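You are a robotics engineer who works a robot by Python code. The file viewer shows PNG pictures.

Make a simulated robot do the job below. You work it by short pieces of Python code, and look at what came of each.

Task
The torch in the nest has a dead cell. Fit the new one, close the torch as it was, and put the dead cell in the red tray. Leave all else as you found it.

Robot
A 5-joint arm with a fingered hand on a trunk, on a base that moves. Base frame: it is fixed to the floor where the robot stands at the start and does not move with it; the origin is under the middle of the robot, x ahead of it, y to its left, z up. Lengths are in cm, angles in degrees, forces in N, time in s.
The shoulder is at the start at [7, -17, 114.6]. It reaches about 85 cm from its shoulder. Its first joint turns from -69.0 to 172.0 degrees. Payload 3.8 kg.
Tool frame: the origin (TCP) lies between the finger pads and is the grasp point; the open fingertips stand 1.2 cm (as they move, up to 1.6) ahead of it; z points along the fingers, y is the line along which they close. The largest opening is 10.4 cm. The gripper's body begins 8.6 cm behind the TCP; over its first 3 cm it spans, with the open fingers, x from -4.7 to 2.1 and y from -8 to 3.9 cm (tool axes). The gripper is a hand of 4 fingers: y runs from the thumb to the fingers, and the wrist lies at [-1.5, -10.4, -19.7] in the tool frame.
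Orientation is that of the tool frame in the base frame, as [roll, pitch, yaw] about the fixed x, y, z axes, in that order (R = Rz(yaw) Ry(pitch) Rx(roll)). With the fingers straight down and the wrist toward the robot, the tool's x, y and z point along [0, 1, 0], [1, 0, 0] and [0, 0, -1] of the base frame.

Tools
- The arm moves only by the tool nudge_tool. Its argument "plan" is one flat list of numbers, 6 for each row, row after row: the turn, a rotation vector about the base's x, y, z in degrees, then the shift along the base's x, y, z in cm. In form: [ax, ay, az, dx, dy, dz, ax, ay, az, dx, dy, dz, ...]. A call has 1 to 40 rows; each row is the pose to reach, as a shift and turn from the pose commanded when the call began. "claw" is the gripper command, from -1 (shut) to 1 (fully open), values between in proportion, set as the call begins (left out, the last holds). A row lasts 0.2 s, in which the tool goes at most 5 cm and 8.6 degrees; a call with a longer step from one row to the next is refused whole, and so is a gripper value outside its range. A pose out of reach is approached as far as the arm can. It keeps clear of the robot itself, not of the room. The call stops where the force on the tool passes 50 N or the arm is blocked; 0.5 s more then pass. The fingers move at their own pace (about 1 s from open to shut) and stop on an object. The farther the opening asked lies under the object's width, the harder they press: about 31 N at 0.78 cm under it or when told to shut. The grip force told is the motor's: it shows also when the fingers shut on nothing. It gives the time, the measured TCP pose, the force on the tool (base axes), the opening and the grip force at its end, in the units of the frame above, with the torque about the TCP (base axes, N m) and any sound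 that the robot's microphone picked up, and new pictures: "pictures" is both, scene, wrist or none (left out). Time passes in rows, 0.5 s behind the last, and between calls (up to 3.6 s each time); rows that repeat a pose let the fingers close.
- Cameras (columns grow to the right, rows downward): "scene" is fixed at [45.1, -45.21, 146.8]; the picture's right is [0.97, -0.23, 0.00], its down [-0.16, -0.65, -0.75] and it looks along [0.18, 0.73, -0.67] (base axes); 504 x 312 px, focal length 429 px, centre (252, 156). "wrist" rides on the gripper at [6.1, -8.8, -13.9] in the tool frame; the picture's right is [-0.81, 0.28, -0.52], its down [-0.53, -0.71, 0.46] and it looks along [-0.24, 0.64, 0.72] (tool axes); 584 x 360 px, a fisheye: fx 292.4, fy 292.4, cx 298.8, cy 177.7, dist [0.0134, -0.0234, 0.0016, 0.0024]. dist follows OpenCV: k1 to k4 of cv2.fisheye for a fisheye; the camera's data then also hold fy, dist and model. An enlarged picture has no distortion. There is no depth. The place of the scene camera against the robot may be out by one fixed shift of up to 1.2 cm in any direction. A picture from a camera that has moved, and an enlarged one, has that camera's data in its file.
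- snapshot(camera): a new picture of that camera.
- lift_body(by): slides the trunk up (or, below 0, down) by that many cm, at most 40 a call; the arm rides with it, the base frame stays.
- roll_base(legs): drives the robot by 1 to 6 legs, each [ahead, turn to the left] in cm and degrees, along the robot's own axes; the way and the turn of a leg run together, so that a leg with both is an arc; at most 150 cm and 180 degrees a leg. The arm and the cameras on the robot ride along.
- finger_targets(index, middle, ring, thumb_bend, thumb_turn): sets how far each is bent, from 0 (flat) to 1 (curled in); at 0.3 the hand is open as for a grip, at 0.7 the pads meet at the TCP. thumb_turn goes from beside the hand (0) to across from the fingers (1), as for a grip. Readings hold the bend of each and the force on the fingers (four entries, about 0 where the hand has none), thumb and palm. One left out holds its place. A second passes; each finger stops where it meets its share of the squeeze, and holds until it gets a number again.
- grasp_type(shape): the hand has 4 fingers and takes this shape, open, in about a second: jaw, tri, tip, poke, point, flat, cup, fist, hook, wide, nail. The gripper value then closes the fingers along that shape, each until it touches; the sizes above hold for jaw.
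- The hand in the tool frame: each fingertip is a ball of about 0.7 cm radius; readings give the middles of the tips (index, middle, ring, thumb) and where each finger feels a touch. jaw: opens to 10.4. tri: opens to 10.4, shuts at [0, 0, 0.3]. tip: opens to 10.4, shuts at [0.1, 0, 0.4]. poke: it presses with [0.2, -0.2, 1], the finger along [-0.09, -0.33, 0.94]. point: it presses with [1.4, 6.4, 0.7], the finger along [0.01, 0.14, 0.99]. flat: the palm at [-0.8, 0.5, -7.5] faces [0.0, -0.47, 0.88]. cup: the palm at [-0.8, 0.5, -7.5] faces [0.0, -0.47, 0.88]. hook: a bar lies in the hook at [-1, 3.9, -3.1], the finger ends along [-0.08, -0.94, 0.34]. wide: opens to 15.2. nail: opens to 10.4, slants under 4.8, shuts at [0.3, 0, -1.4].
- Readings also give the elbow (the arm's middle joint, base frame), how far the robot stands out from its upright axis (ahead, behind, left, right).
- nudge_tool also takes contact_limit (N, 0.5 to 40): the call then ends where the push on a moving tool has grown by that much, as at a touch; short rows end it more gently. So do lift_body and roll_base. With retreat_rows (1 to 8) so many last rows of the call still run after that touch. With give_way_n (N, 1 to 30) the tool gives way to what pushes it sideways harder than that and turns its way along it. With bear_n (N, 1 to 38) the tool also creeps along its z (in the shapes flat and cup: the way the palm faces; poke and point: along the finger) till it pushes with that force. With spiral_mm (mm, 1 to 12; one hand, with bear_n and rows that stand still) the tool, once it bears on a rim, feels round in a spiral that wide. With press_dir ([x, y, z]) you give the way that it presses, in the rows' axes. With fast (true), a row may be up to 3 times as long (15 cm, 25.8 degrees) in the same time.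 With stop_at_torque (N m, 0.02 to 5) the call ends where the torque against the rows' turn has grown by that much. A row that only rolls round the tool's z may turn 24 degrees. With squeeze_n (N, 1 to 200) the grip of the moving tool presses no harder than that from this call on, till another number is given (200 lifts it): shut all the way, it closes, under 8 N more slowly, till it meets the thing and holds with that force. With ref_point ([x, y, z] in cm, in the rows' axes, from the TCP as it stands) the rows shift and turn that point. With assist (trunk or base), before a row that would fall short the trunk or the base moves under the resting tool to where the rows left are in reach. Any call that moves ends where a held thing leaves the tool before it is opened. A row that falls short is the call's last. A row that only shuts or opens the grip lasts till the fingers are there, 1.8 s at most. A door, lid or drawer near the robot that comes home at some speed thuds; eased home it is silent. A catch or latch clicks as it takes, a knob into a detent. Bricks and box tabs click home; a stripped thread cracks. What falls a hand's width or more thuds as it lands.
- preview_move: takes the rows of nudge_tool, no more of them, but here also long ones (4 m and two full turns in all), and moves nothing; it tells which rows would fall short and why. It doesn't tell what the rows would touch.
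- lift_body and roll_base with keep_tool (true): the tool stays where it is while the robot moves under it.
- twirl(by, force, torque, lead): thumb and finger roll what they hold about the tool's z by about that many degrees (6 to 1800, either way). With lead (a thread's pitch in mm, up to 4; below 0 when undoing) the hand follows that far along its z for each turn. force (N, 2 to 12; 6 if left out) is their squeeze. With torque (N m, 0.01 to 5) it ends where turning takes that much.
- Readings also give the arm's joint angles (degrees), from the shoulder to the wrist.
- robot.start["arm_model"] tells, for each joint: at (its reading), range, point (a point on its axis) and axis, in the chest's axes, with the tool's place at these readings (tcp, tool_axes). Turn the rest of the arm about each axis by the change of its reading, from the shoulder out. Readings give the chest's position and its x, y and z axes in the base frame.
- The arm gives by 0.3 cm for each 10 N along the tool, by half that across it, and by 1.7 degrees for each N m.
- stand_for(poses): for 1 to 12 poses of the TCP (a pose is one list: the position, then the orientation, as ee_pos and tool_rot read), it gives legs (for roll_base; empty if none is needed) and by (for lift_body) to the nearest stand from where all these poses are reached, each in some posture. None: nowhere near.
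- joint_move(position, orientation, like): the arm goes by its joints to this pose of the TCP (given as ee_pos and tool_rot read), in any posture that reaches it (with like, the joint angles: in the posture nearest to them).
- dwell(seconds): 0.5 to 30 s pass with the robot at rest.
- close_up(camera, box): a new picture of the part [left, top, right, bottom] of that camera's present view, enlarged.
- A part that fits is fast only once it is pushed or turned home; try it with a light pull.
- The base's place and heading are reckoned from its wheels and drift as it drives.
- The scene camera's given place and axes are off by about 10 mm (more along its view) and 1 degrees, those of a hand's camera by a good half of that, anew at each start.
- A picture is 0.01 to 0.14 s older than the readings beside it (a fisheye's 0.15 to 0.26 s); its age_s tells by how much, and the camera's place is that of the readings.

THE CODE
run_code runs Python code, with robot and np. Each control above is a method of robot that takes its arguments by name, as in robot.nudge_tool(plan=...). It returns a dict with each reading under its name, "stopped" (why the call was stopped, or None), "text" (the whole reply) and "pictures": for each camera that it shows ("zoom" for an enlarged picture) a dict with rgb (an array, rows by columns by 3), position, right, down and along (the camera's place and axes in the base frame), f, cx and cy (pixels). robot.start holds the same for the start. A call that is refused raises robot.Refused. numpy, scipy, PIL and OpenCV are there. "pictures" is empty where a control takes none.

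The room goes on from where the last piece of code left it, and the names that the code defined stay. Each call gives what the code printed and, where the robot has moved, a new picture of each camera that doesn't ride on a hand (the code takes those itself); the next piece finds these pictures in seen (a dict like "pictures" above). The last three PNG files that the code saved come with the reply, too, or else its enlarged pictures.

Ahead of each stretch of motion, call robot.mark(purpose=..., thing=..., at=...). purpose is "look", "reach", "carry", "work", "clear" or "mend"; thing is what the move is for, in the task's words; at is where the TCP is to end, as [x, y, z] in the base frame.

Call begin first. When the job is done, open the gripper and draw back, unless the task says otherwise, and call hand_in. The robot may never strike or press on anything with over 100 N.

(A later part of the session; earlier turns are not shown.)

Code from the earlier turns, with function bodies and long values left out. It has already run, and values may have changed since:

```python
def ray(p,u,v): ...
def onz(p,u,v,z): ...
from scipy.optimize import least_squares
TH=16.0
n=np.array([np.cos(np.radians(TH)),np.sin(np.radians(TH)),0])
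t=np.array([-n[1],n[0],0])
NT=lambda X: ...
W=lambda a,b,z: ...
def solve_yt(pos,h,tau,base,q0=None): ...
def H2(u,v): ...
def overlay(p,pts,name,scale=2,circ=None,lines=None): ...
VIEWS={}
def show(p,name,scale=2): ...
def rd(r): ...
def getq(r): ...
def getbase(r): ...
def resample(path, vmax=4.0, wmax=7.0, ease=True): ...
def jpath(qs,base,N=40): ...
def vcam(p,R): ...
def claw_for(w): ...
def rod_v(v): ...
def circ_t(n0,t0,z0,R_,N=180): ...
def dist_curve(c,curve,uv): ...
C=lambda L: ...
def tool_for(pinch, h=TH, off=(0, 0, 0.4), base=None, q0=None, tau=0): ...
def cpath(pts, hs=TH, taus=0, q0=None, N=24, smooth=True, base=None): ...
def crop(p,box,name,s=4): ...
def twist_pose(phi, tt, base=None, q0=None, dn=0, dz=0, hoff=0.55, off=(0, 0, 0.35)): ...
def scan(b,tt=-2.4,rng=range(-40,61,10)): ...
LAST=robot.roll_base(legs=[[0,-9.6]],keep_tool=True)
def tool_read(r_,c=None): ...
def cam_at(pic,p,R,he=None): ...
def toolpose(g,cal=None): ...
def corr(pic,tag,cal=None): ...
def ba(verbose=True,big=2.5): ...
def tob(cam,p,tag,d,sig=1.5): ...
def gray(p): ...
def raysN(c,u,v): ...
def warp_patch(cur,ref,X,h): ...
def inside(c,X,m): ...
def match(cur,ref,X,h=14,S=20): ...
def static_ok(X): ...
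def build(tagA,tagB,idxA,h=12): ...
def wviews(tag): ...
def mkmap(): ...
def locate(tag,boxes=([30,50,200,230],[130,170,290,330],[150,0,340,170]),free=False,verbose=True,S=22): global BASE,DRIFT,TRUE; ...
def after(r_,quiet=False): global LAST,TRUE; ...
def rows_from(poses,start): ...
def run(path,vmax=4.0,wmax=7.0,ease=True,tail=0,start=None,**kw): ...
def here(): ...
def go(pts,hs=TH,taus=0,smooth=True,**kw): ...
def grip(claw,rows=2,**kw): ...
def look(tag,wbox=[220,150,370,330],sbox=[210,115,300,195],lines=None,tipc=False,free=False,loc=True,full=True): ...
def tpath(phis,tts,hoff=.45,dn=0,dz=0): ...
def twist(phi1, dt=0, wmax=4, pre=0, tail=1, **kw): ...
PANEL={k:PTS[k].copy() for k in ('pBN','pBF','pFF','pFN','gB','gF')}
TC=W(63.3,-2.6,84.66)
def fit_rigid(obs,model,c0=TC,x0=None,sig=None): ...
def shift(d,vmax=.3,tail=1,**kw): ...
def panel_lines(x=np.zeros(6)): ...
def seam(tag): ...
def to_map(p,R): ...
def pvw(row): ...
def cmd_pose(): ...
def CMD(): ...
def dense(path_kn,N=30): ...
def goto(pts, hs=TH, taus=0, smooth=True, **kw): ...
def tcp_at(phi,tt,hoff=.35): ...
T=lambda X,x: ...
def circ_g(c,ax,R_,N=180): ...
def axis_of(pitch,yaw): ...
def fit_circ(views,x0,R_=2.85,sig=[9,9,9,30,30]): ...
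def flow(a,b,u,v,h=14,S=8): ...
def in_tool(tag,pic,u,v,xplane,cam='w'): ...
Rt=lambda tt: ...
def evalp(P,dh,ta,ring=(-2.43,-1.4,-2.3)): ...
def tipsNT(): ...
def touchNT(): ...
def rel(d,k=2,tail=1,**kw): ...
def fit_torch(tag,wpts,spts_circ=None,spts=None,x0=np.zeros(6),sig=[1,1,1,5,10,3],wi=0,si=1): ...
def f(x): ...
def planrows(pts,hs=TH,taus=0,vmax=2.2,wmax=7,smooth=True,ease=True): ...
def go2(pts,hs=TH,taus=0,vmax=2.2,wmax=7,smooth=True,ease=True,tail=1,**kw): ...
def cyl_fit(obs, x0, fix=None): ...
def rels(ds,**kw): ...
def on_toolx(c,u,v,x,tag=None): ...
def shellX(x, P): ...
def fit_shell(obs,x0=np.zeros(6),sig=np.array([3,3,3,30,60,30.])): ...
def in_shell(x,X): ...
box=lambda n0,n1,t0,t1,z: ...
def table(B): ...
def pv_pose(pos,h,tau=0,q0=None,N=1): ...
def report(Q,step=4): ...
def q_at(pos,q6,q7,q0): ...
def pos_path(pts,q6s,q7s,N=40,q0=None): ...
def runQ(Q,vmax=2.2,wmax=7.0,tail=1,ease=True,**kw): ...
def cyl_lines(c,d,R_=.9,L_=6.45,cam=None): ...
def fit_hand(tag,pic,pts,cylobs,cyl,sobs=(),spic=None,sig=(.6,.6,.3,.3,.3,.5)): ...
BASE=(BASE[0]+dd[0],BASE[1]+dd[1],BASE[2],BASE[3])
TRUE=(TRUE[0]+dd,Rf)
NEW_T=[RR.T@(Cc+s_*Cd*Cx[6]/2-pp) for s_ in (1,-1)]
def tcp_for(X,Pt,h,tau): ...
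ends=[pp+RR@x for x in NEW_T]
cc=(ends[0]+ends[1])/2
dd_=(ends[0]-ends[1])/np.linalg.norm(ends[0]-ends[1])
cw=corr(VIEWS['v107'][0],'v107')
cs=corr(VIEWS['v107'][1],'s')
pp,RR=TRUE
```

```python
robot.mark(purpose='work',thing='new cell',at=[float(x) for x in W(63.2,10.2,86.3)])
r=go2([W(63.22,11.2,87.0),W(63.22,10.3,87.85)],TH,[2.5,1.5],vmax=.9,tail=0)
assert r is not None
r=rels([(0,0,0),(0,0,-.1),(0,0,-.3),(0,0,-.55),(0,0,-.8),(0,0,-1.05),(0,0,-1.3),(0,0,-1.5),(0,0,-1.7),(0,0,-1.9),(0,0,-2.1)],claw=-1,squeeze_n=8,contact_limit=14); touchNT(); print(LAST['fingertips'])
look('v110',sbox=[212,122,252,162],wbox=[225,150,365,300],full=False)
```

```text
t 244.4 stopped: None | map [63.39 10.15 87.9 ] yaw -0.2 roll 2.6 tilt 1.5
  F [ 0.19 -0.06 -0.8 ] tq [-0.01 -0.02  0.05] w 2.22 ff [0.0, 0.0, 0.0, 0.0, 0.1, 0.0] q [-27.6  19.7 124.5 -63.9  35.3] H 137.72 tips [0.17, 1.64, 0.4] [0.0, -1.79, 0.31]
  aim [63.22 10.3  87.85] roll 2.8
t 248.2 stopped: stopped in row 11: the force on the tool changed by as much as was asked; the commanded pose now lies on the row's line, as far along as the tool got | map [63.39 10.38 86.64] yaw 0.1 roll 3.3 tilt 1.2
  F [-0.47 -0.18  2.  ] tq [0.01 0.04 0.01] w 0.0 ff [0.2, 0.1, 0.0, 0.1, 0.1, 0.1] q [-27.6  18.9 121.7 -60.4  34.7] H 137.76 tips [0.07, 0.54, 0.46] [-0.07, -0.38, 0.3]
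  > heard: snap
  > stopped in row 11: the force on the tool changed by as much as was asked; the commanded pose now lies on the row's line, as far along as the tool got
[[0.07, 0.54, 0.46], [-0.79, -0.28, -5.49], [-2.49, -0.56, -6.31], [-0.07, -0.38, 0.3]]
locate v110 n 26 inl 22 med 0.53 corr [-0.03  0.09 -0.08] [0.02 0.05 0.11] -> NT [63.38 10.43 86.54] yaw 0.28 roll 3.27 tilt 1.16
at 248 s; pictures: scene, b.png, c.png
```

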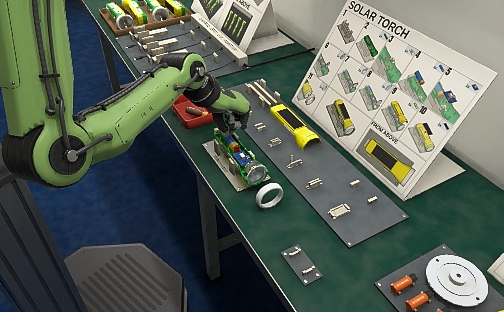

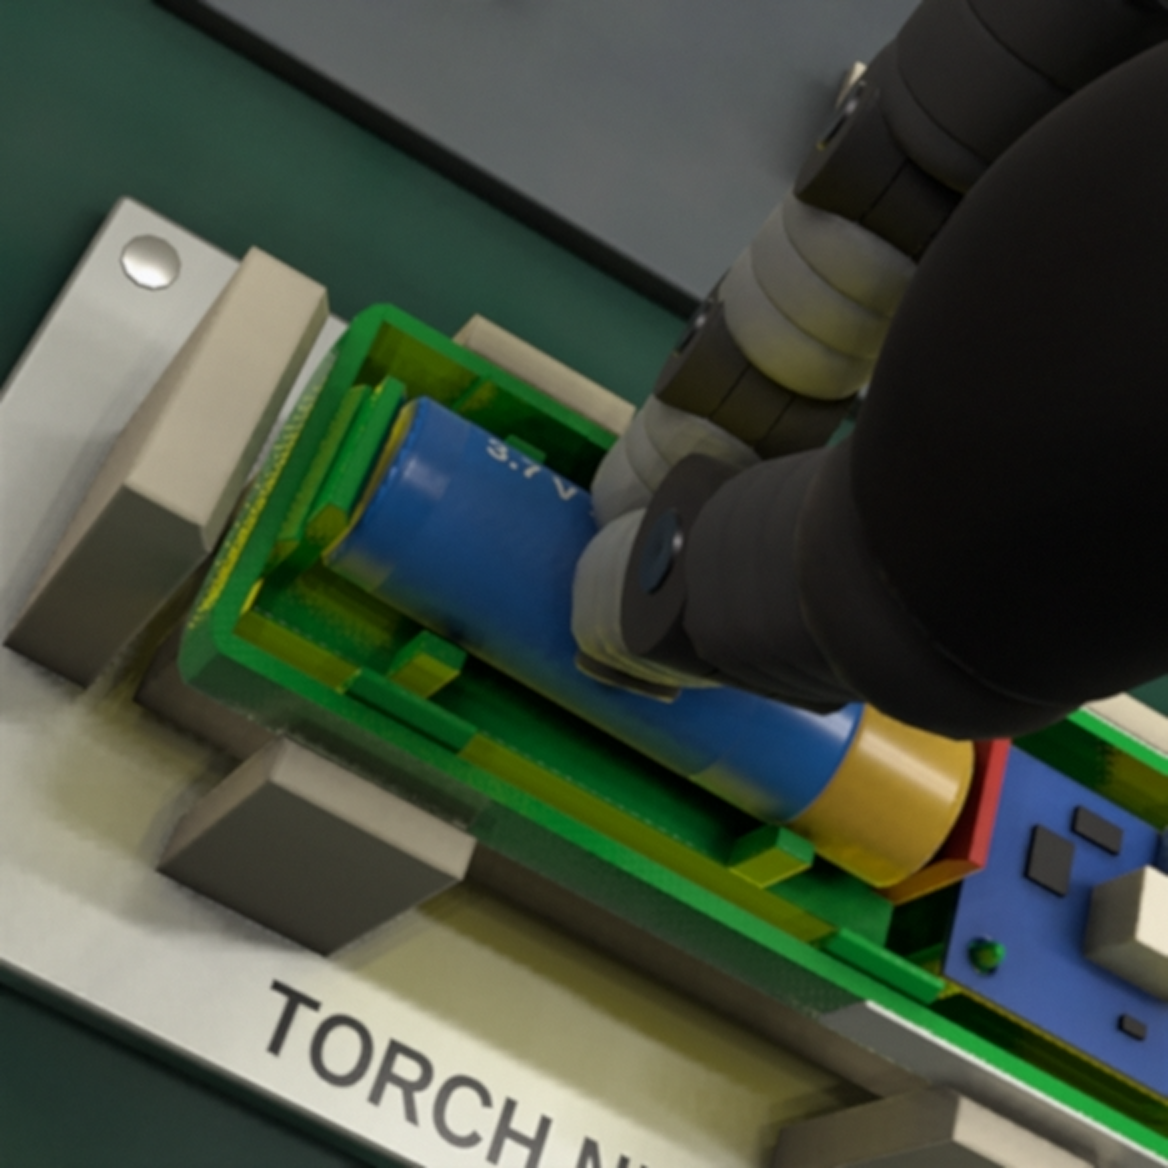

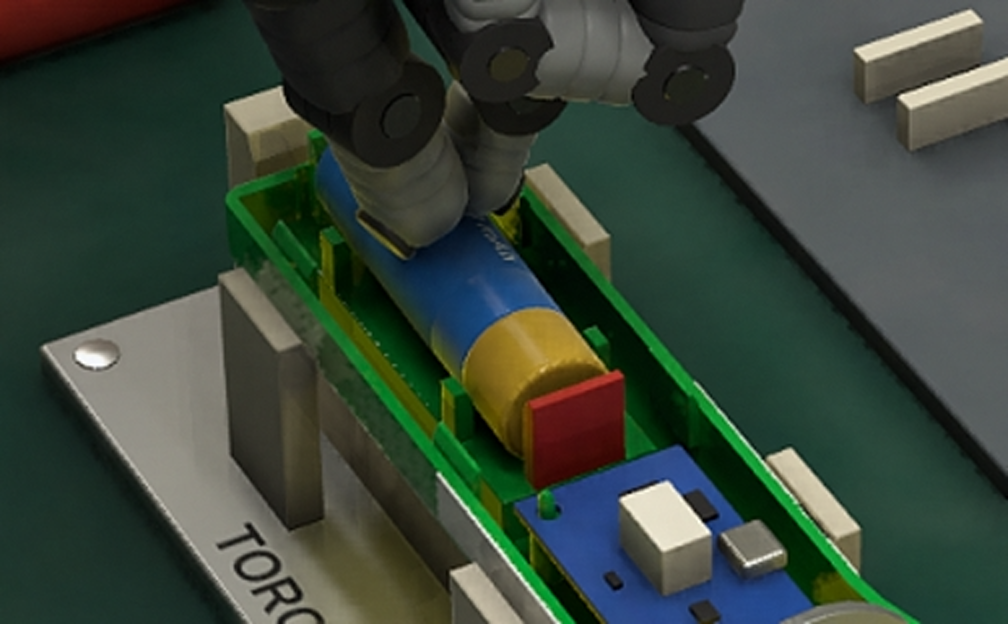

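```python
cw=corr(VIEWS['v110'][0],'v110'); cs=corr(VIEWS['v110'][1],'s')
ob=[(cw,450,413,'side'),(cw,560,478,'side'),(cw,380,596,'side'),(cw,600,722,'side'),(cw,850,873,'side'),(cw,327,558,'end'),(cw,375,490,'end'),(cw,412,405,'end'),(cw,855,735,'band'),(cw,820,795,'band'),(cw,972,770,'gold'),(cw,935,852,'gold'),
(cs,345,232,'side'),(cs,430,336,'side'),(cs,495,427,'side'),(cs,595,353,'side'),(cs,540,283,'side'),(cs,510,314,'band'),(cs,470,350,'band'),(cs,560,362,'gold'),(cs,515,400,'gold')]
Cx,Cc,Cd=cyl_fit(ob,np.array([63.2,9.8,84.9,-90,.01,.9,6.4,1.27]),fix={5:(.9,.005),6:(6.4,.05),7:(1.27,.02)})
xw=fit_shell([(cw,'inRN',233,634),(cw,'inRF',386,320),(cw,'clipRN',441,645),(cw,'clipFN',792,843),(cw,'redN',983,866),(cw,'pegR',991,956),(cw,'pcbRN',943,973),(cw,'padB',862,1008),(cs,'padB',437,477),(cs,'redN',533,405),(cs,'redF',623,377),(cs,'inRN',238,204)],sig=np.array([3,3,.02,.2,.5,30.]))
print(PANEL)
ps=robot.close_up(camera='scene',box=[265,100,325,150])['pictures']['zoom']; show(ps,'a.png')
```

```text
cyl [ 63.22   9.76  84.87 -90.92  -0.78   0.9    6.43   1.28] rms 0.022 gold [63.17  6.54 84.82] end [63.27 12.97 84.91]
shell dn,dt,dz [-0.12 -0.22 -0.01] pitch(tail up) -0.1 roll(far down) -0.4 yaw -0.6 err {'inRN': np.float64(0.09), 'inRF': np.float64(0.03), 'clipRN': np.float64(0.08), 'clipFN': np.float64(0.07), 'redN': np.float64(0.06), 'pegR': np.float64(0.05), 'pcbRN': np.float64(0.04), 'padB': np.float64(0.04), 'redF': np.float64(0.02)}
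{'pBN': array([56.29, 27.77, 86.44]), 'pBF': array([59.32, 28.62, 86.43]), 'pFF': array([61.59, 20.63, 86.45]), 'pFN': array([58.6 , 19.77, 86.45]), 'gB': array([57.02, 23.28, 85.5 ]), 'gF': array([58.33, 18.7 , 85.5 ])}
at 248 s; pictures: a.png
```

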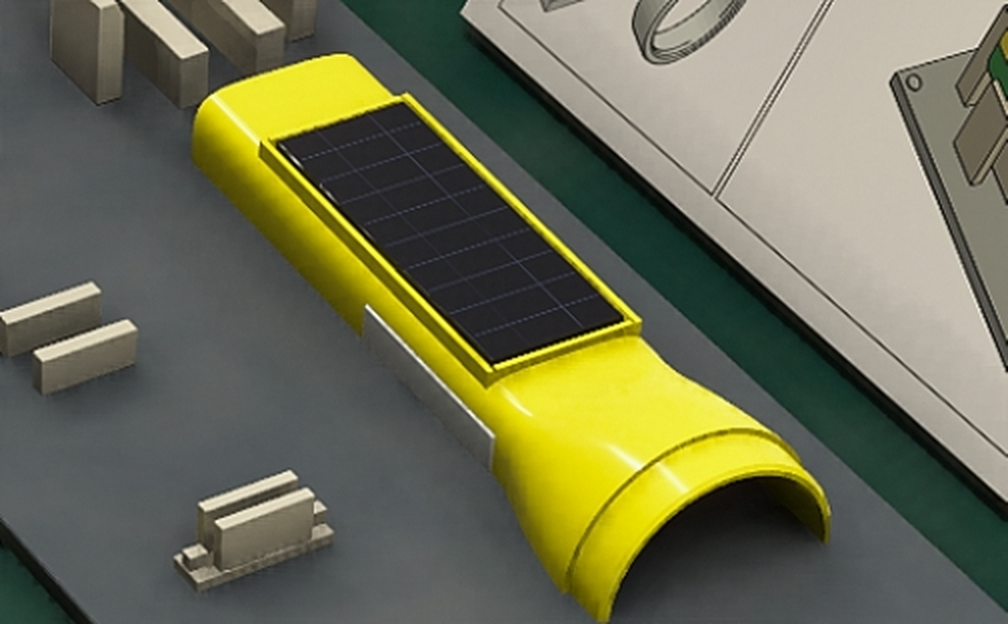

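```python
def fit_top(obs,x0,sig=(50,50,50,20,20,30)):
    def f(x):
        out=[]
        for cam,k,u,v in obs:
            o,d=ray(cam,*H2(u,v)); X=T(PANEL[k],x)-o; out+=list((X-d*(X@d))/.03)
        return np.r_[out,(x-x0)/np.array(sig)]
    s=least_squares(f,np.array(x0,float)+1e-3,loss='soft_l1'); e=np.linalg.norm(s.fun[:-6].reshape(-1,3),axis=1)*.03
    x=s.x; print('top',x.round(2),'err',e.round(2),'\n front',NT(T(W(63.3,-2.94,84.66),x)),'pinch',NT(T(W(63.3,5.46,84.66),x)),'tail',NT(T(W(63.3,14.2,84.66),x))); return x
c72=corr(VIEWS['v72'][0],'v72'); cps=corr(ps,'s')
xt=fit_top([(c72,'pBN',250,317),(c72,'pBF',337,183),(c72,'pFF',753,424),(c72,'pFN',705,568),(c72,'gB',470,502),(c72,'gF',714,637),(cps,'pBN',275,141),(cps,'pBF',403,102),(cps,'pFF',626,321),(cps,'pFN',491,364),(cps,'gB',366,304),(cps,'gF',495,436)],np.array([18.6,5.6,-4,0,0,0]))
print({k:NT(v) for k,v in PANEL.items()},NT(TC))
for tau in (0,-2,2):
  for nm,pos in [('shP',W(81.9,11.1,81.8)),('shT',W(63.2,5.4,85.8))]:
    q,e,ro=solve_yt(pos,TH,tau,BASE,getq(LAST)); print(nm,tau,q.round(0),round(ro,1))
```

```text
top [18.34  5.59 -4.07  0.29  0.68 -0.94] err [0.05 0.02 0.12 0.07 0.04 0.03 0.03 0.02 0.06 0.07 0.03 0.04] 
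 front [81.63  2.65 80.59] pinch [81.77 11.05 80.63] tail [81.91 19.79 80.68]
{'pBN': array([61.76, 11.18, 86.44]), 'pBF': array([64.91, 11.16, 86.43]), 'pFF': array([64.89,  2.85, 86.45]), 'pFN': array([61.78,  2.85, 86.45]), 'gB': array([61.23,  6.66, 85.5 ]), 'gF': array([61.22,  1.9 , 85.5 ])} [63.3  -2.6  84.66]
shP 0 [  5.  15.  84. -54.  23.] -2.0
shT 0 [-32.  28. 120. -55.  42.] 0.7
shP -2 [  3.  16.  84. -51.  24.] -0.9
shT -2 [-34.  29. 119. -49.  46.] 3.5
shP 2 [  6.  15.  83. -57.  22.] -2.9
shT 2 [-30.  27. 120. -60.  39.] -1.7
at 248 s; pictures: none, as the robot has not moved
```

```python
robot.mark(purpose='reach',thing='top shell of the torch',at=[float(x) for x in W(81.85,11.05,81.8)])
r=go2([W(63.8,10.5,88.0),W(68,10.7,89.3),W(78,11,87.3),W(81.85,11.05,85.6),W(81.85,11.05,84.0)],[TH,TH,TH-.6,TH-.9,TH-.9],0,vmax=2.2,tail=2,claw=claw_for(5.6))
assert r is not None
look('v111',sbox=[265,95,330,150],wbox=[215,140,385,320],full=False,tipc=True)
pp,RR=TRUE; overlay(corr(VIEWS['v111'][0],'v111'),[T(X,xt) for X in PANEL.values()],'b.png',lines=panel_lines(xt))
```

```text
t 251.2 stopped: None | map [81.82 10.89 83.79] yaw -1.1 roll -2.4 tilt 0.3
  F [-0.48 -0.59 -0.3 ] tq [0.02 0.03 0.01] w 5.39 ff [0.1, 0.0, 0.1, 0.0, 0.0, 0.0] q [  4.2  16.2  87.8 -58.7  23.8] H 137.81 tips [0.04, 3.45, 0.37] [0.01, -3.58, 0.31]
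  > mean force: [0.29, -0.29, 0.0]
  aim [81.85 11.05 84.  ] roll -2.1
locate v111 n 15 inl 11 med 1.36 corr [-0.18  0.14 -0.05] [0.02 0.   0.35] -> NT [81.67 10.99 83.74] yaw -0.73 roll -2.36 tilt 0.32
at 251 s; pictures: scene, c.png, b.png
```

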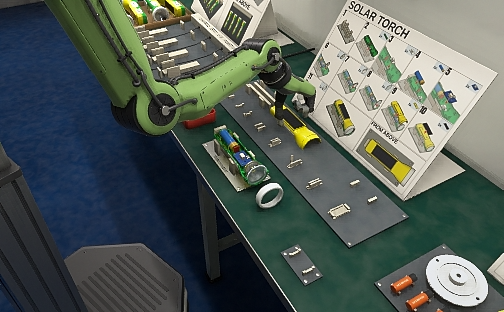

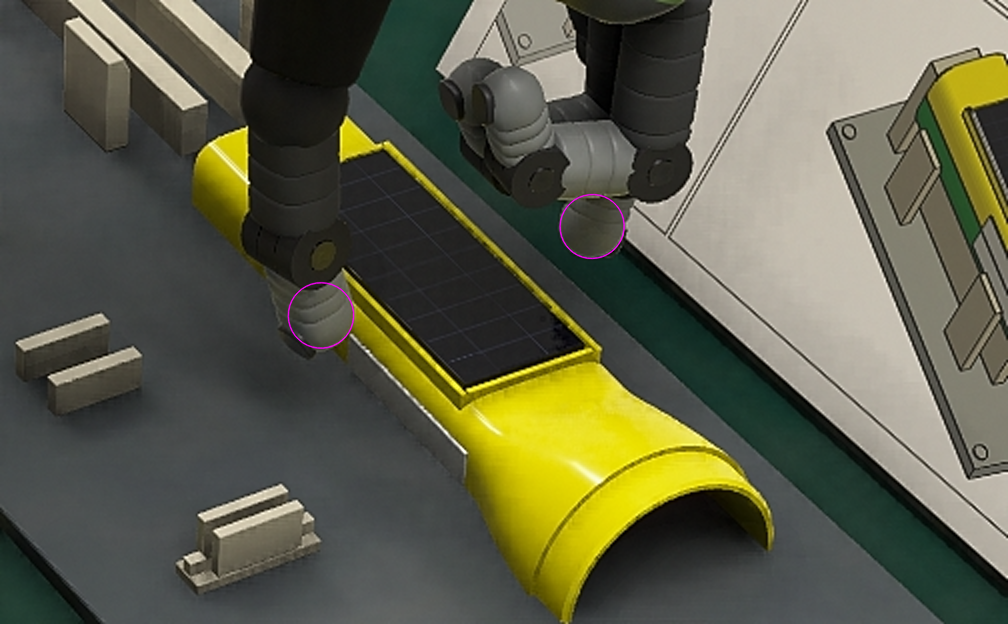

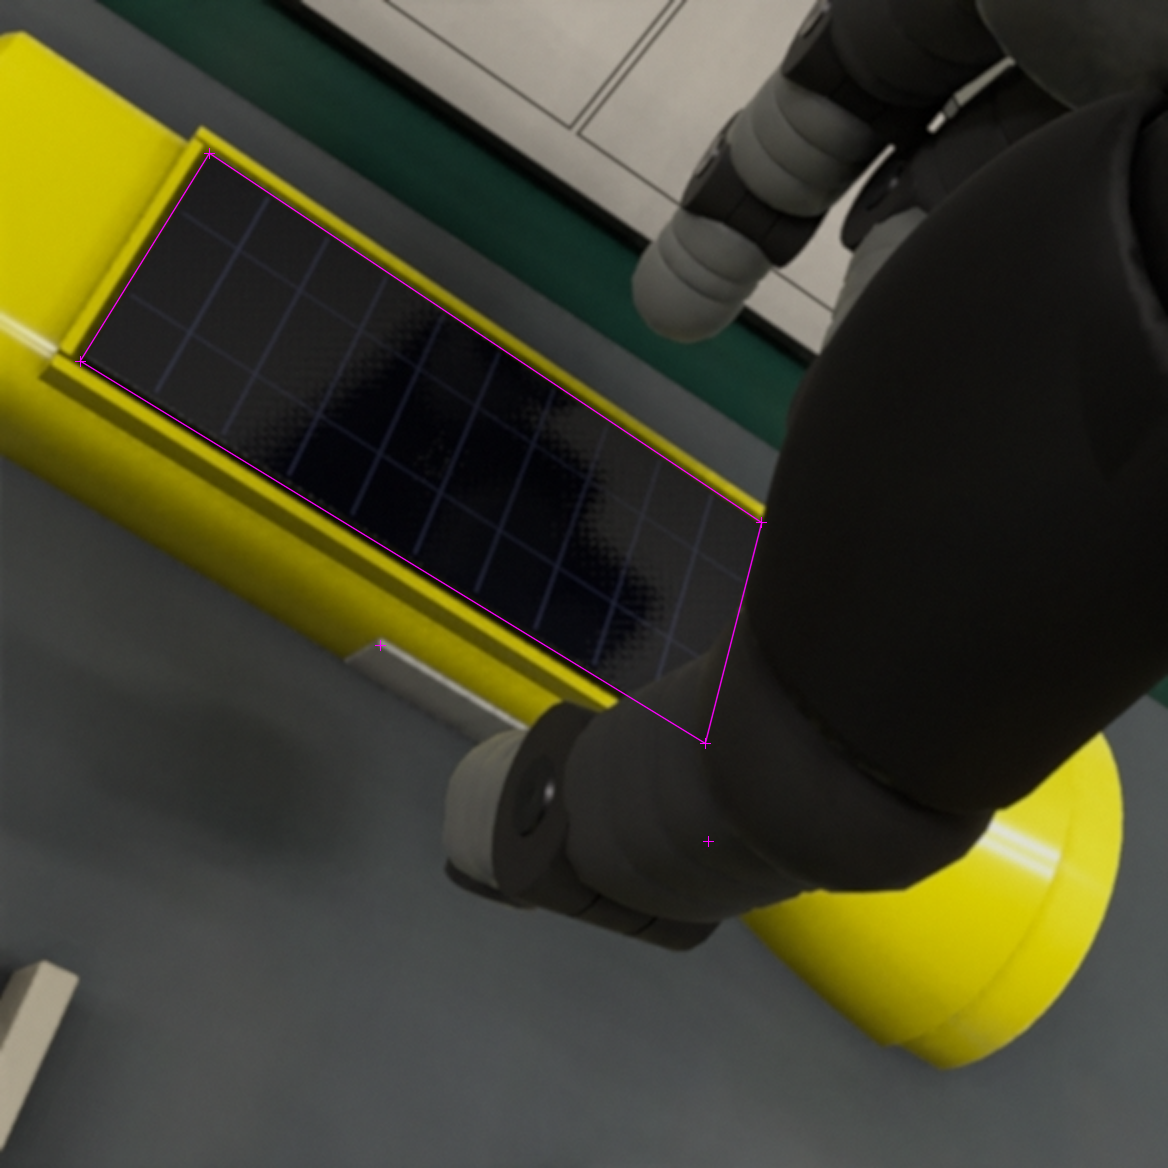

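```python
r=go2([W(81.86,11.1,81.8)],TH-.9,0,vmax=.7,tail=0,contact_limit=2.5)
assert r is not None
r=rels([(0,0,.02)]*5,claw=-1,squeeze_n=7); touchNT(); print(LAST['fingertips'])
look('v112',sbox=[265,95,330,150],wbox=[215,140,385,320],full=False)
```

```text
t 252.6 stopped: None | map [81.97 10.92 82.02] yaw -1.3 roll -1.5 tilt 0.1
  F [-0.18  0.47  0.3 ] tq [-0.02  0.01 -0.03] w 5.39 ff [0.0, 0.0, 0.0, 0.1, 0.0, 0.0] q [  4.6  15.7  83.6 -54.4  24.2] H 137.81 tips [0.04, 3.45, 0.37] [0.01, -3.58, 0.31]
  aim [81.86 11.1  81.8 ] roll -1.3
t 254.7 stopped: None | map [81.98 10.92 82.02] yaw -1.3 roll -1.5 tilt 0.1
  F [-0.23 -0.45 -0.1 ] tq [ 0.01 -0.   -0.03] w 3.57 ff [6.4, 0.0, 0.0, 0.0, 6.5, 0.0] q [  4.6  15.7  83.6 -54.4  24.2] H 137.8 tips [0.02, 2.4, 0.44] [-0.01, -2.58, 0.36]
  > mean force: [0.01, -0.16, -0.07]
  > touch: [[-0.02, 1.89, 0.48], -, -, [-0.01, -2.08, 0.31]]
touch index [83.87 10.84 81.54] r 20.90 ang 99.2
touch thumb [79.9  10.94 81.72] r 16.96 ang 100.8
[[0.02, 2.4, 0.44], [-0.85, -0.32, -5.63], [-2.51, -0.65, -6.48], [-0.01, -2.58, 0.36]]
locate v112 n 15 inl 10 med 1.11 corr [-0.12  0.18 -0.12] [0.   0.   0.14] -> NT [81.85 11.08 81.9 ] yaw -1.08 roll -1.48 tilt 0.03
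at 255 s; pictures: scene, b.png, c.png
```

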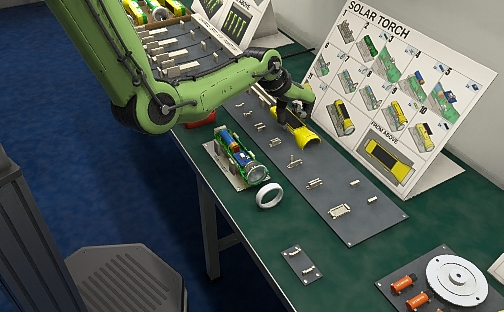

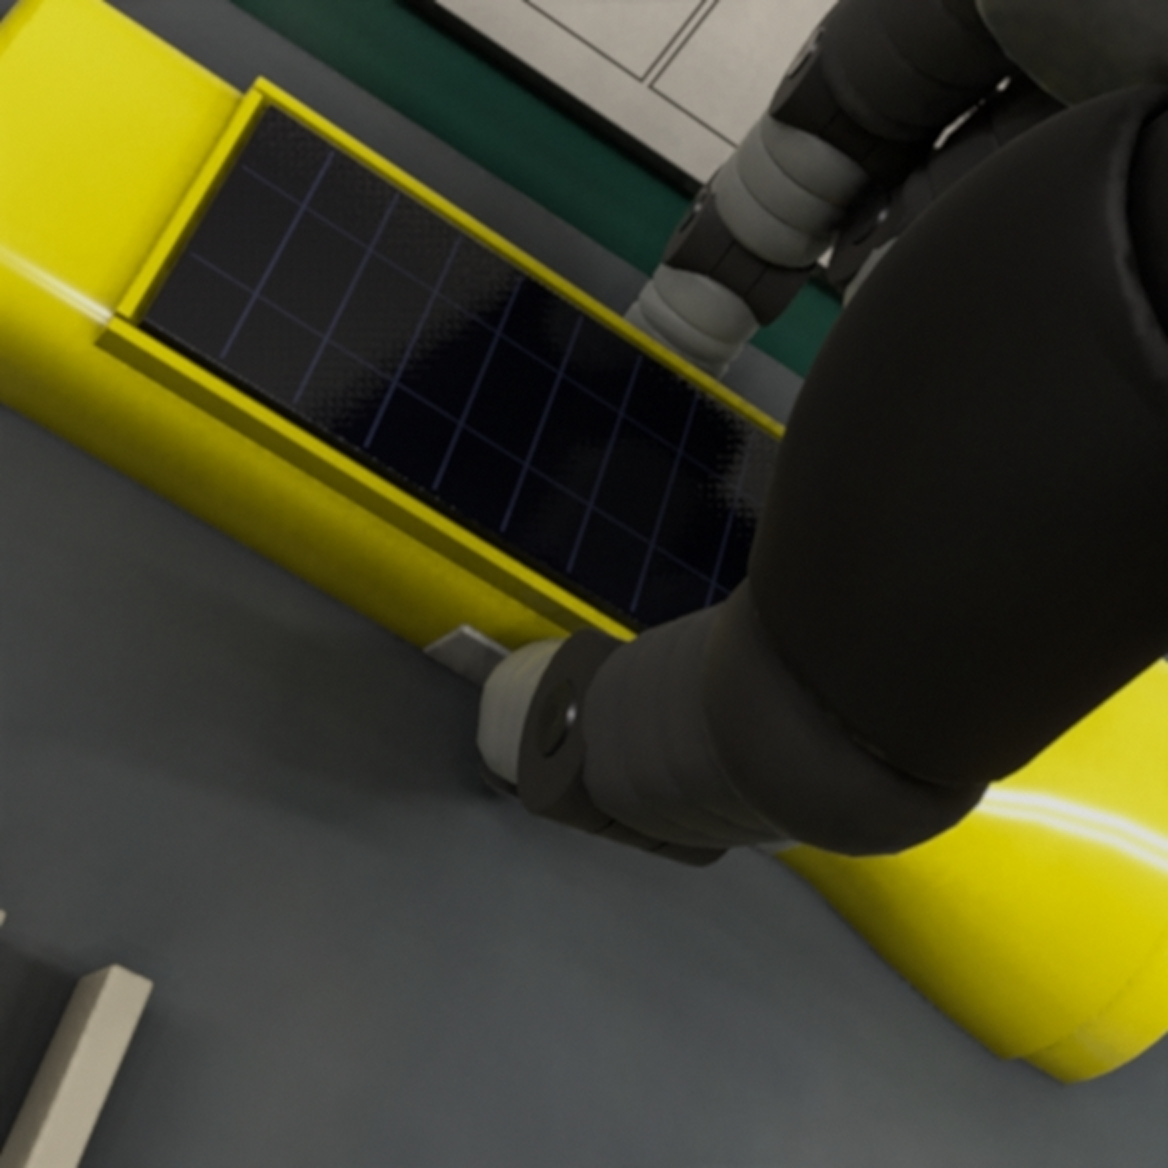

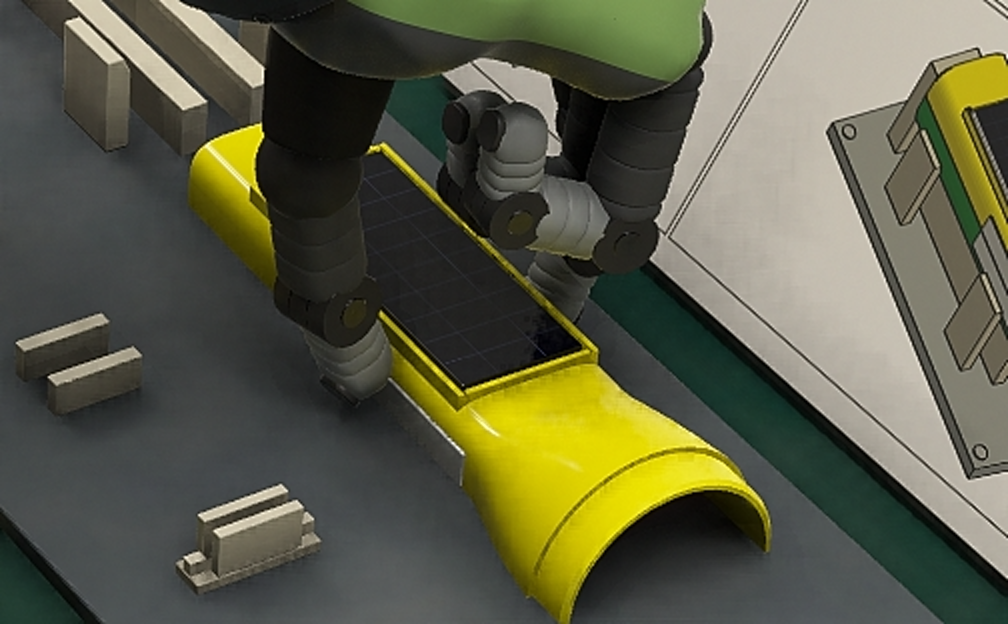

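```python
robot.mark(purpose='carry',thing='top shell of the torch',at=[float(x) for x in W(63.25,5.3,85.85)])
r=go2([W(81.85,11.05,83.6),W(79.5,10.3,86.8),W(68,6.6,90.0),W(63.3,5.3,89.9),W(63.28,5.3,88.9)],[TH-1,TH-1,TH-.6,TH-.5,TH-.5],0,vmax=2.0,tail=3)
assert r is not None
touchNT()
look('v113',sbox=[205,112,275,190],wbox=[205,140,405,340],full=True)
```

```text
t 258.3 stopped: None | map [63.36  5.24 89.01] yaw -0.9 roll -1.0 tilt 0.1
  F [-0.04 -0.51 -0.5 ] tq [-0.02  0.01  0.  ] w 3.57 ff [6.4, 0.0, 0.0, 0.0, 6.4, 0.0] q [-32.3  30.9 126.1 -62.2  44.6] H 137.81 tips [0.02, 2.4, 0.44] [-0.01, -2.58, 0.36]
  > mean force: [-0.2, 0.29, -0.48]
  > touch: [[-0.05, 2.06, 0.4], -, -, [0.03, -1.96, 0.24]]
  aim [63.28  5.3  88.9 ] roll -0.8
touch index [65.41  5.15 88.61] r 4.32 ang 30.2
touch thumb [61.4   5.29 88.78] r 4.31 ang -25.3
locate v113 n 44 inl 42 med 0.43 corr [-0.01  0.07  0.02] [-0.05  0.11  0.16] -> NT [63.37  5.31 89.  ] yaw -0.73 roll -0.98 tilt 0.17
at 258 s; pictures: scene, a.png, b.png, c.png
```

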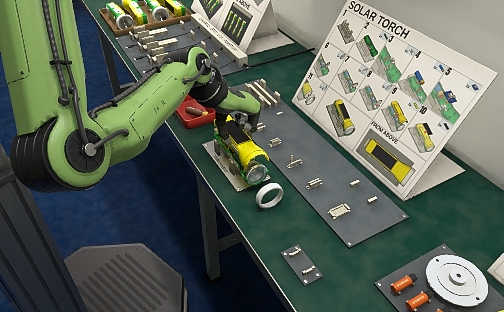

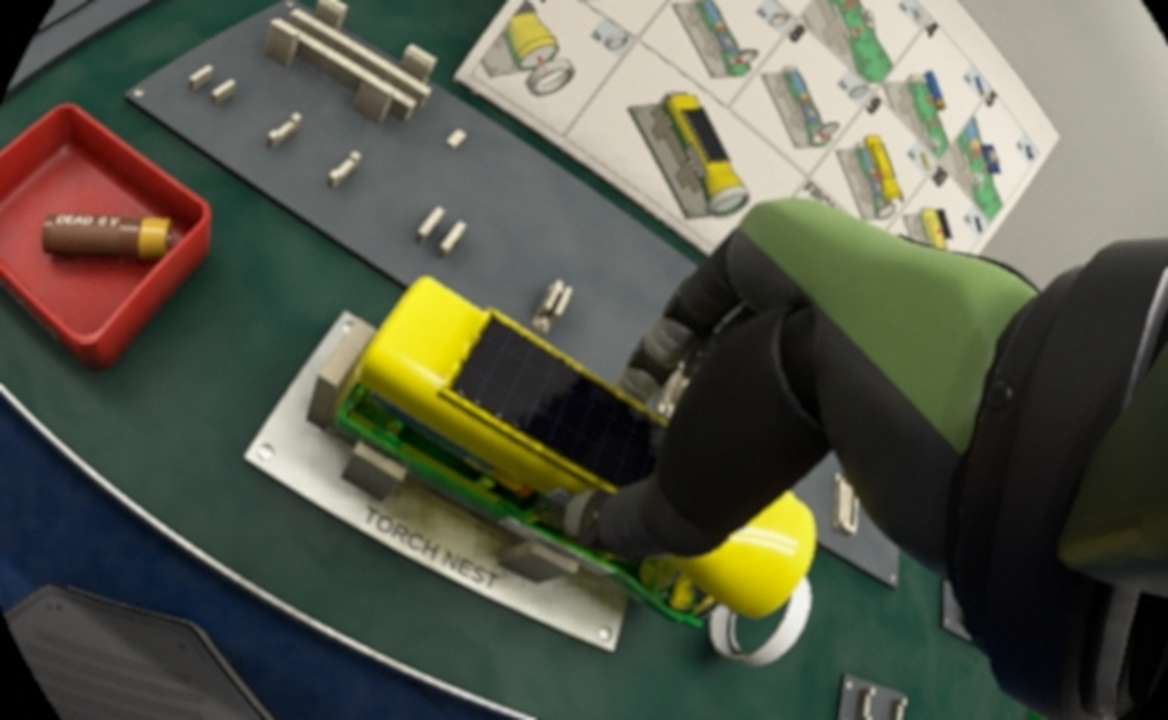

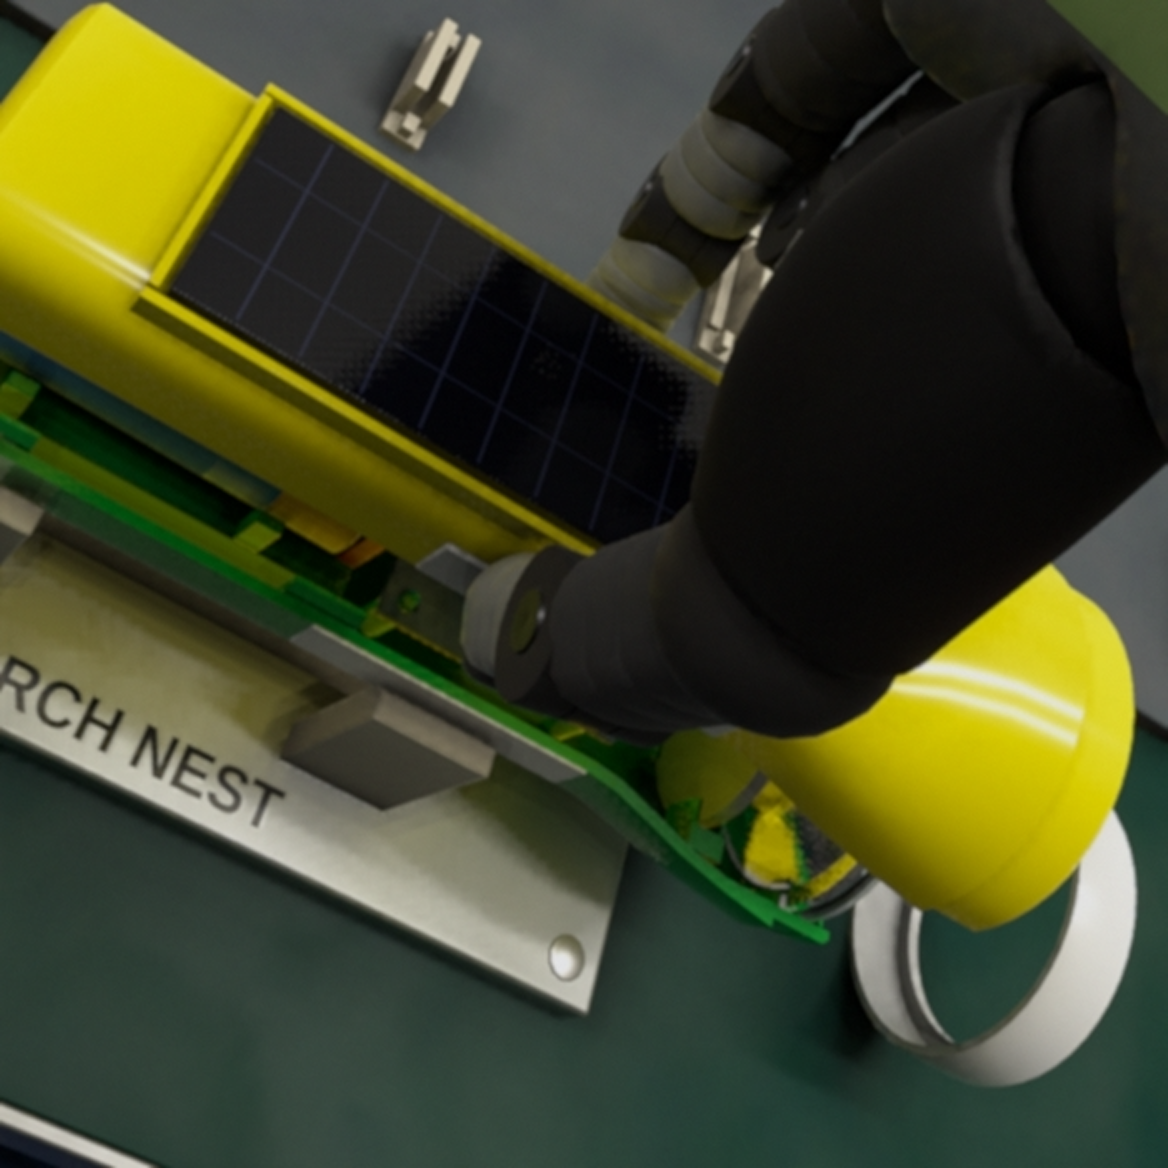

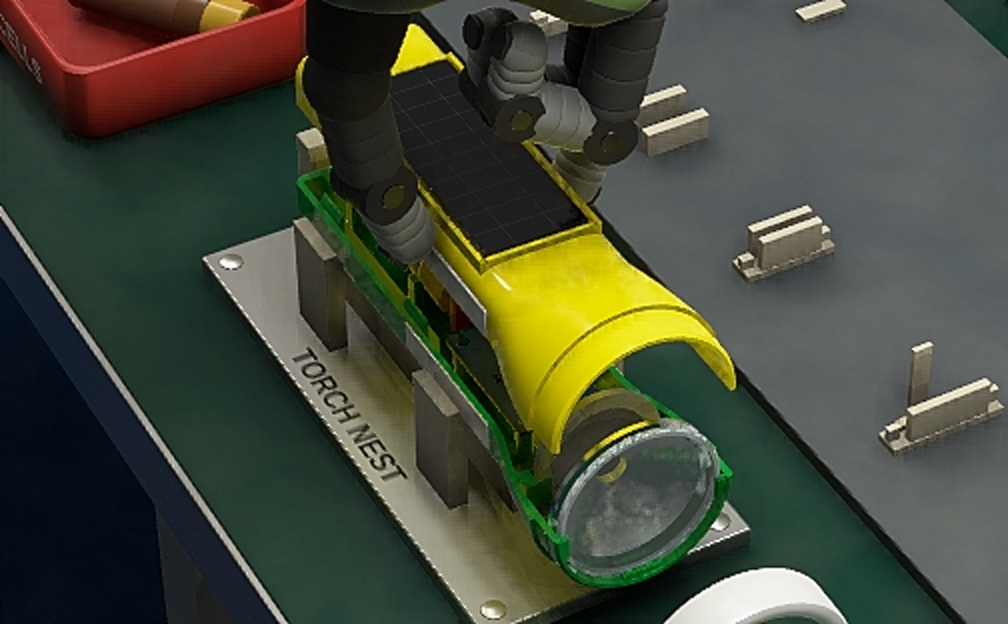

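```python
k1=robot.close_up(camera='wrist',box=[160,130,280,250])['pictures']['zoom']
k2=robot.close_up(camera='wrist',box=[320,255,410,335])['pictures']['zoom']
k3=robot.close_up(camera='scene',box=[226,135,272,188])['pictures']['zoom']
VIEWS['v113']+=[k1,k2,k3]; show(k1,'a.png'); show(k2,'b.png'); show(k3,'c.png')
```

```text
at 258 s; pictures: a.png, b.png, c.png
```

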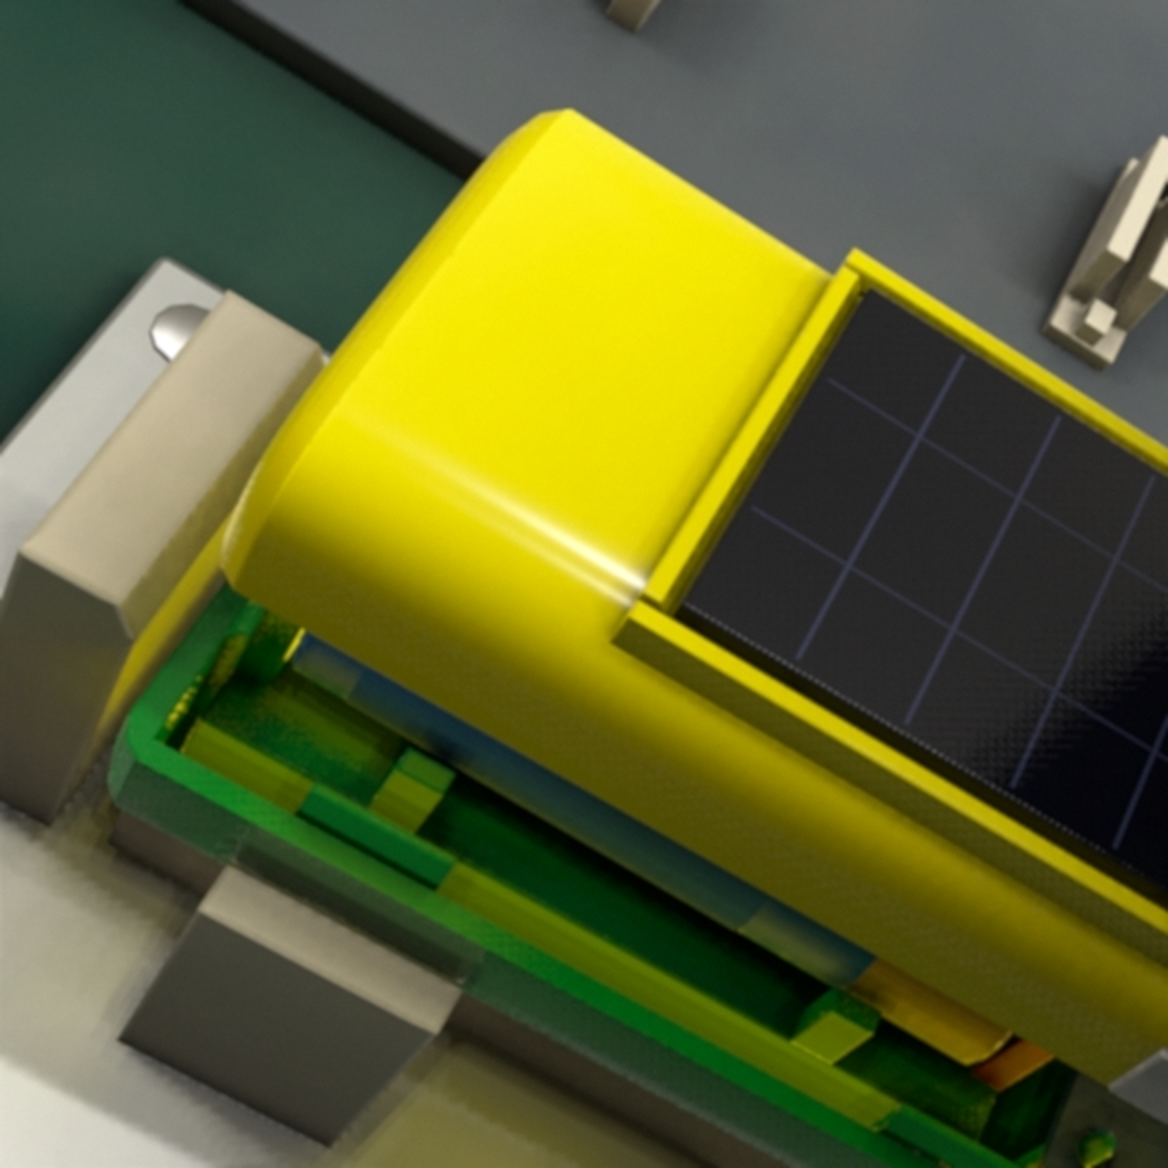

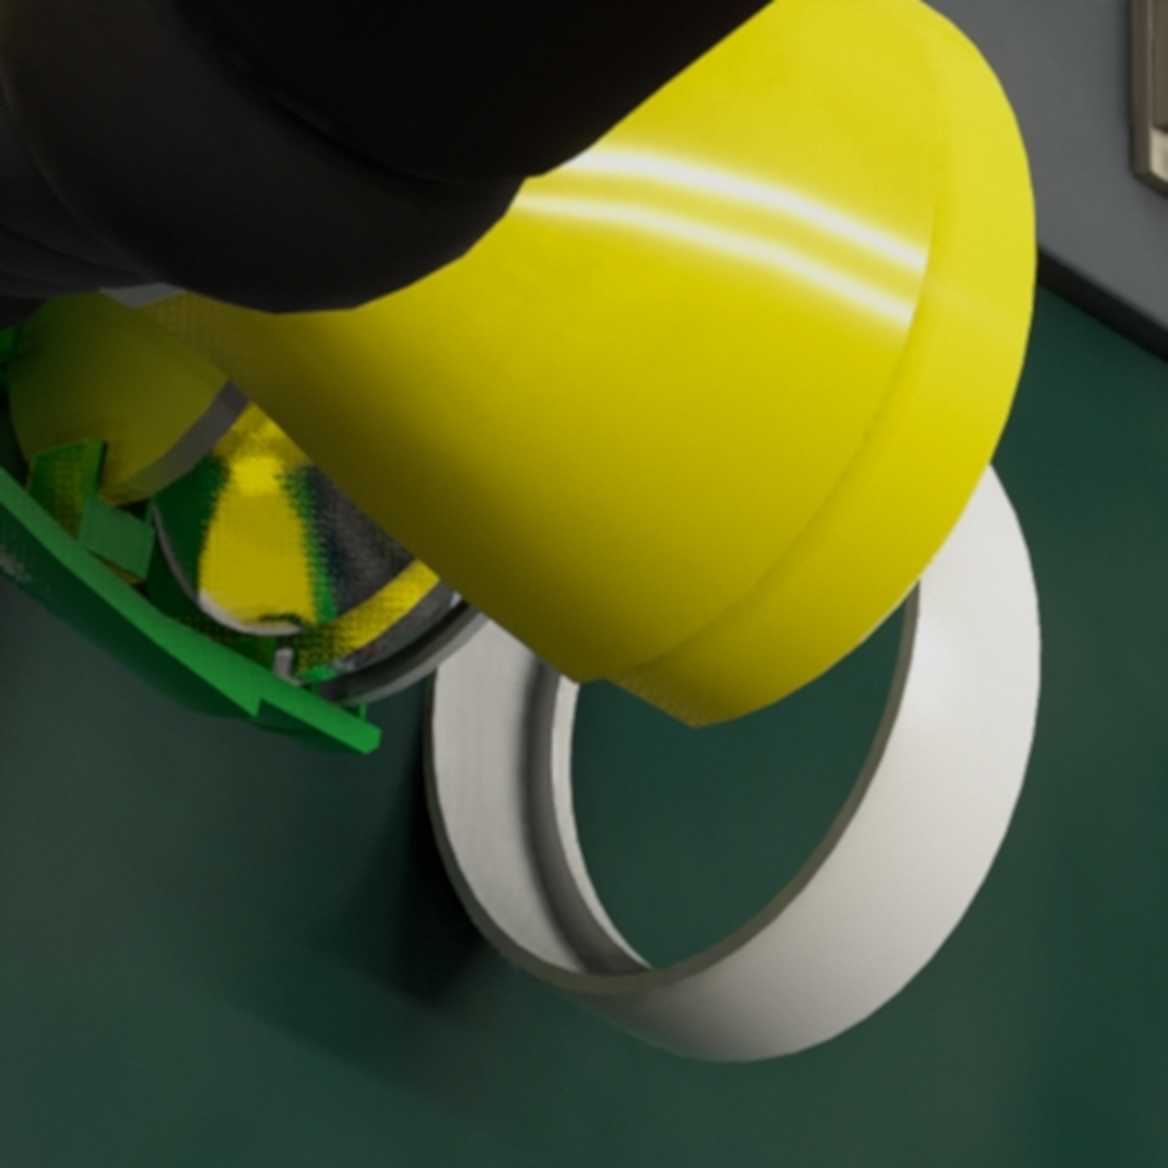

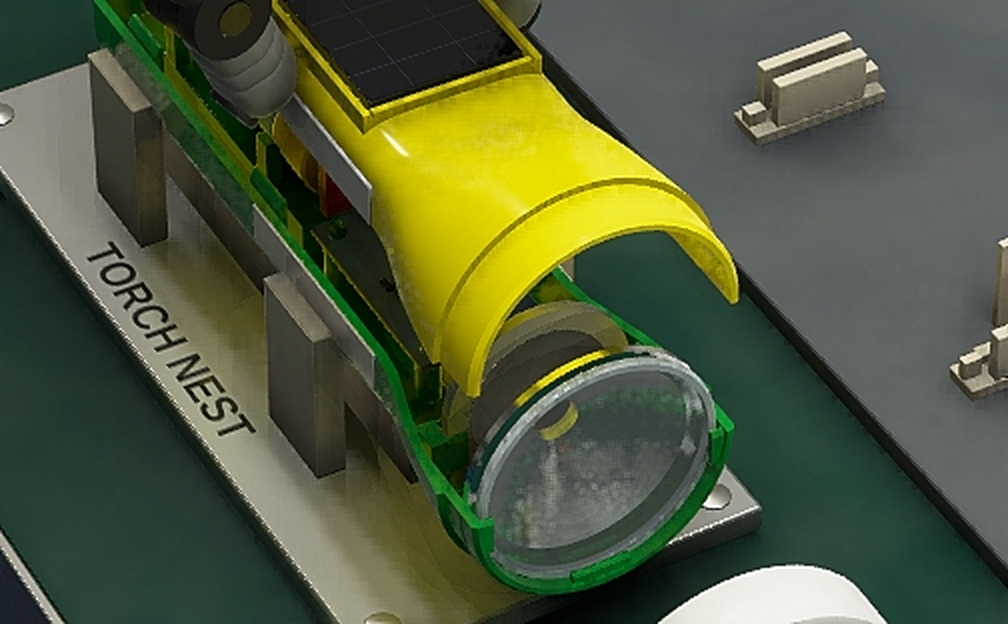

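```python
cm=corr(VIEWS['v113'][0],'v113'); K1=corr(k1,'v113'); K2=corr(k2,'v113'); K3=corr(k3,'s')
ZR=84.6
bo={'tail':[(K1,132,756)],'padB':[(cm,311,628),(K3,253,207)],'padF':[(cm,581,777),(K3,373,357)],'step':[(K2,257,716)],'fN':[(K2,372,752),(K3,476,528)],'fF':[(K3,733,426)]}
BM={}
for k,o in bo.items():
    Xs=[onz(c,*H2(u,v),ZR) for c,u,v in o]; BM[k]=np.mean(Xs,0); print(k,[NT(x) for x in Xs])
to={'tail':[(K1,232,587)],'padB':[(cm,416,567),(K1,1111,1086)],'padF':[(K2,138,308),(K3,369,225)],'step':[(K2,575,683)],'fN':[(K2,695,727),(K3,471,398)],'fF':[(K3,738,300)]}
def fit_rel(to,extra,x0):
    C0=W(63.2,5.3,ZR); TT=lambda X,x:C0+rod_v(x[3]*n+x[4]*t+[0,0,x[5]])@(X-C0)+W(*x[:3])
    def f(x):
        out=[]
        for k,o in to.items():
            for c,u,v in o:
                o_,d=ray(c,*H2(u,v)); X=TT(BM[k],x)-o_; out+=list((X-d*(X@d))/.03)
        for c,X0,u,v in extra:
            o_,d=ray(c,*H2(u,v)); X=TT(X0,x)-o_; out+=list((X-d*(X@d))/.08)
        return np.array(out)
    s=least_squares(f,np.array(x0,float),loss='soft_l1'); x=s.x
    print('top rel. bottom: dn %.2f dt %.2f dz %.2f  pitch(tail up) %.2f roll(far down) %.2f yaw %.2f'%tuple(x)); print(' err',(np.linalg.norm(s.fun.reshape(-1,3),axis=1)*.03).round(2))
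    for nm,X in [('front',W(63.2,-3.1,ZR)),('tail',W(63.2,14,ZR))]: print(' ',nm,NT(TT(X,x)-X))
    return x
off=BM['padB']-W(61.23,6.66,ZR); print('bottom offset from home',NT(off))
ex=[(K1,PANEL['pBF']+off,868,292),(K1,PANEL['pBN']+off,681,608),(K3,PANEL['pFN']+off,369,108),(K3,PANEL['pFF']+off,524,57),(K3,PANEL['gF']+off,370,190),(cm,PANEL['gB']+off,445,545)]
xr=fit_rel(to,ex,[.01,.01,3.1,.01,.01,.01]); xr0=fit_rel(to,[],[.01,.01,3.1,.01,.01,.01])
```

```text
tail [array([61.19, 13.48, 84.6 ])]
padB [array([61.08,  6.49, 84.6 ]), array([61.08,  6.35, 84.6 ])]
padF [array([61.02,  1.73, 84.6 ]), array([61.09,  1.62, 84.6 ])]
step [array([60.37, -2.13, 84.6 ])]
fN [array([60.52, -3.17, 84.6 ]), array([60.59, -3.13, 84.6 ])]
fF [array([65.83, -3.11, 84.6 ])]
bottom offset from home [-0.15 -0.24  0.  ]
top rel. bottom: dn 0.09 dt -0.07 dz 2.99  pitch(tail up) -1.31 roll(far down) 0.65 yaw -1.10
 err [0.06 0.02 0.05 0.07 0.05 0.   0.05 0.02 0.01 0.02 0.01 0.02 0.02 0.02
 0.02]
  front [-0.07 -0.07  3.18]
  tail [ 0.26 -0.08  2.79]
top rel. bottom: dn 0.08 dt -0.07 dz 3.02  pitch(tail up) -1.11 roll(far down) 0.68 yaw -1.04
 err [0.07 0.03 0.05 0.07 0.04 0.01 0.05 0.02 0.01]
  front [-0.07 -0.07  3.18]
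  tail [ 0.24 -0.07  2.85]
at 258 s; pictures: none, as the robot has not moved
```

```python
look('v114',wbox=[150,60,450,340],sbox=[205,105,315,200],loc=False)
print(NT(TRUE[0]))
for h in [TH-0.73,TH+0.3]:
    for z in [89,87,86]:
        q,e,rr=solve_yt(W(63.28,5.38,z),h,0.17,BASE,getq(LAST)); print(h-TH,z,rr,e)
```

```text
[63.37  5.31 89.  ]
-0.7300000000000004 89 -0.9000247141959198 9.378851800139028e-13
-0.7300000000000004 87 0.27331589457832306 8.180310147808894e-15
-0.7300000000000004 86 0.7791422206435725 4.66277884930709e-14
0.3000000000000007 89 -1.6131345949695586 9.444348444671737e-12
0.3000000000000007 87 -0.47136069587773266 2.2518633065228912e-14
0.3000000000000007 86 0.02211830164352559 4.0298482283495535e-14
at 258 s; pictures: a.png, b.png, c.png
```

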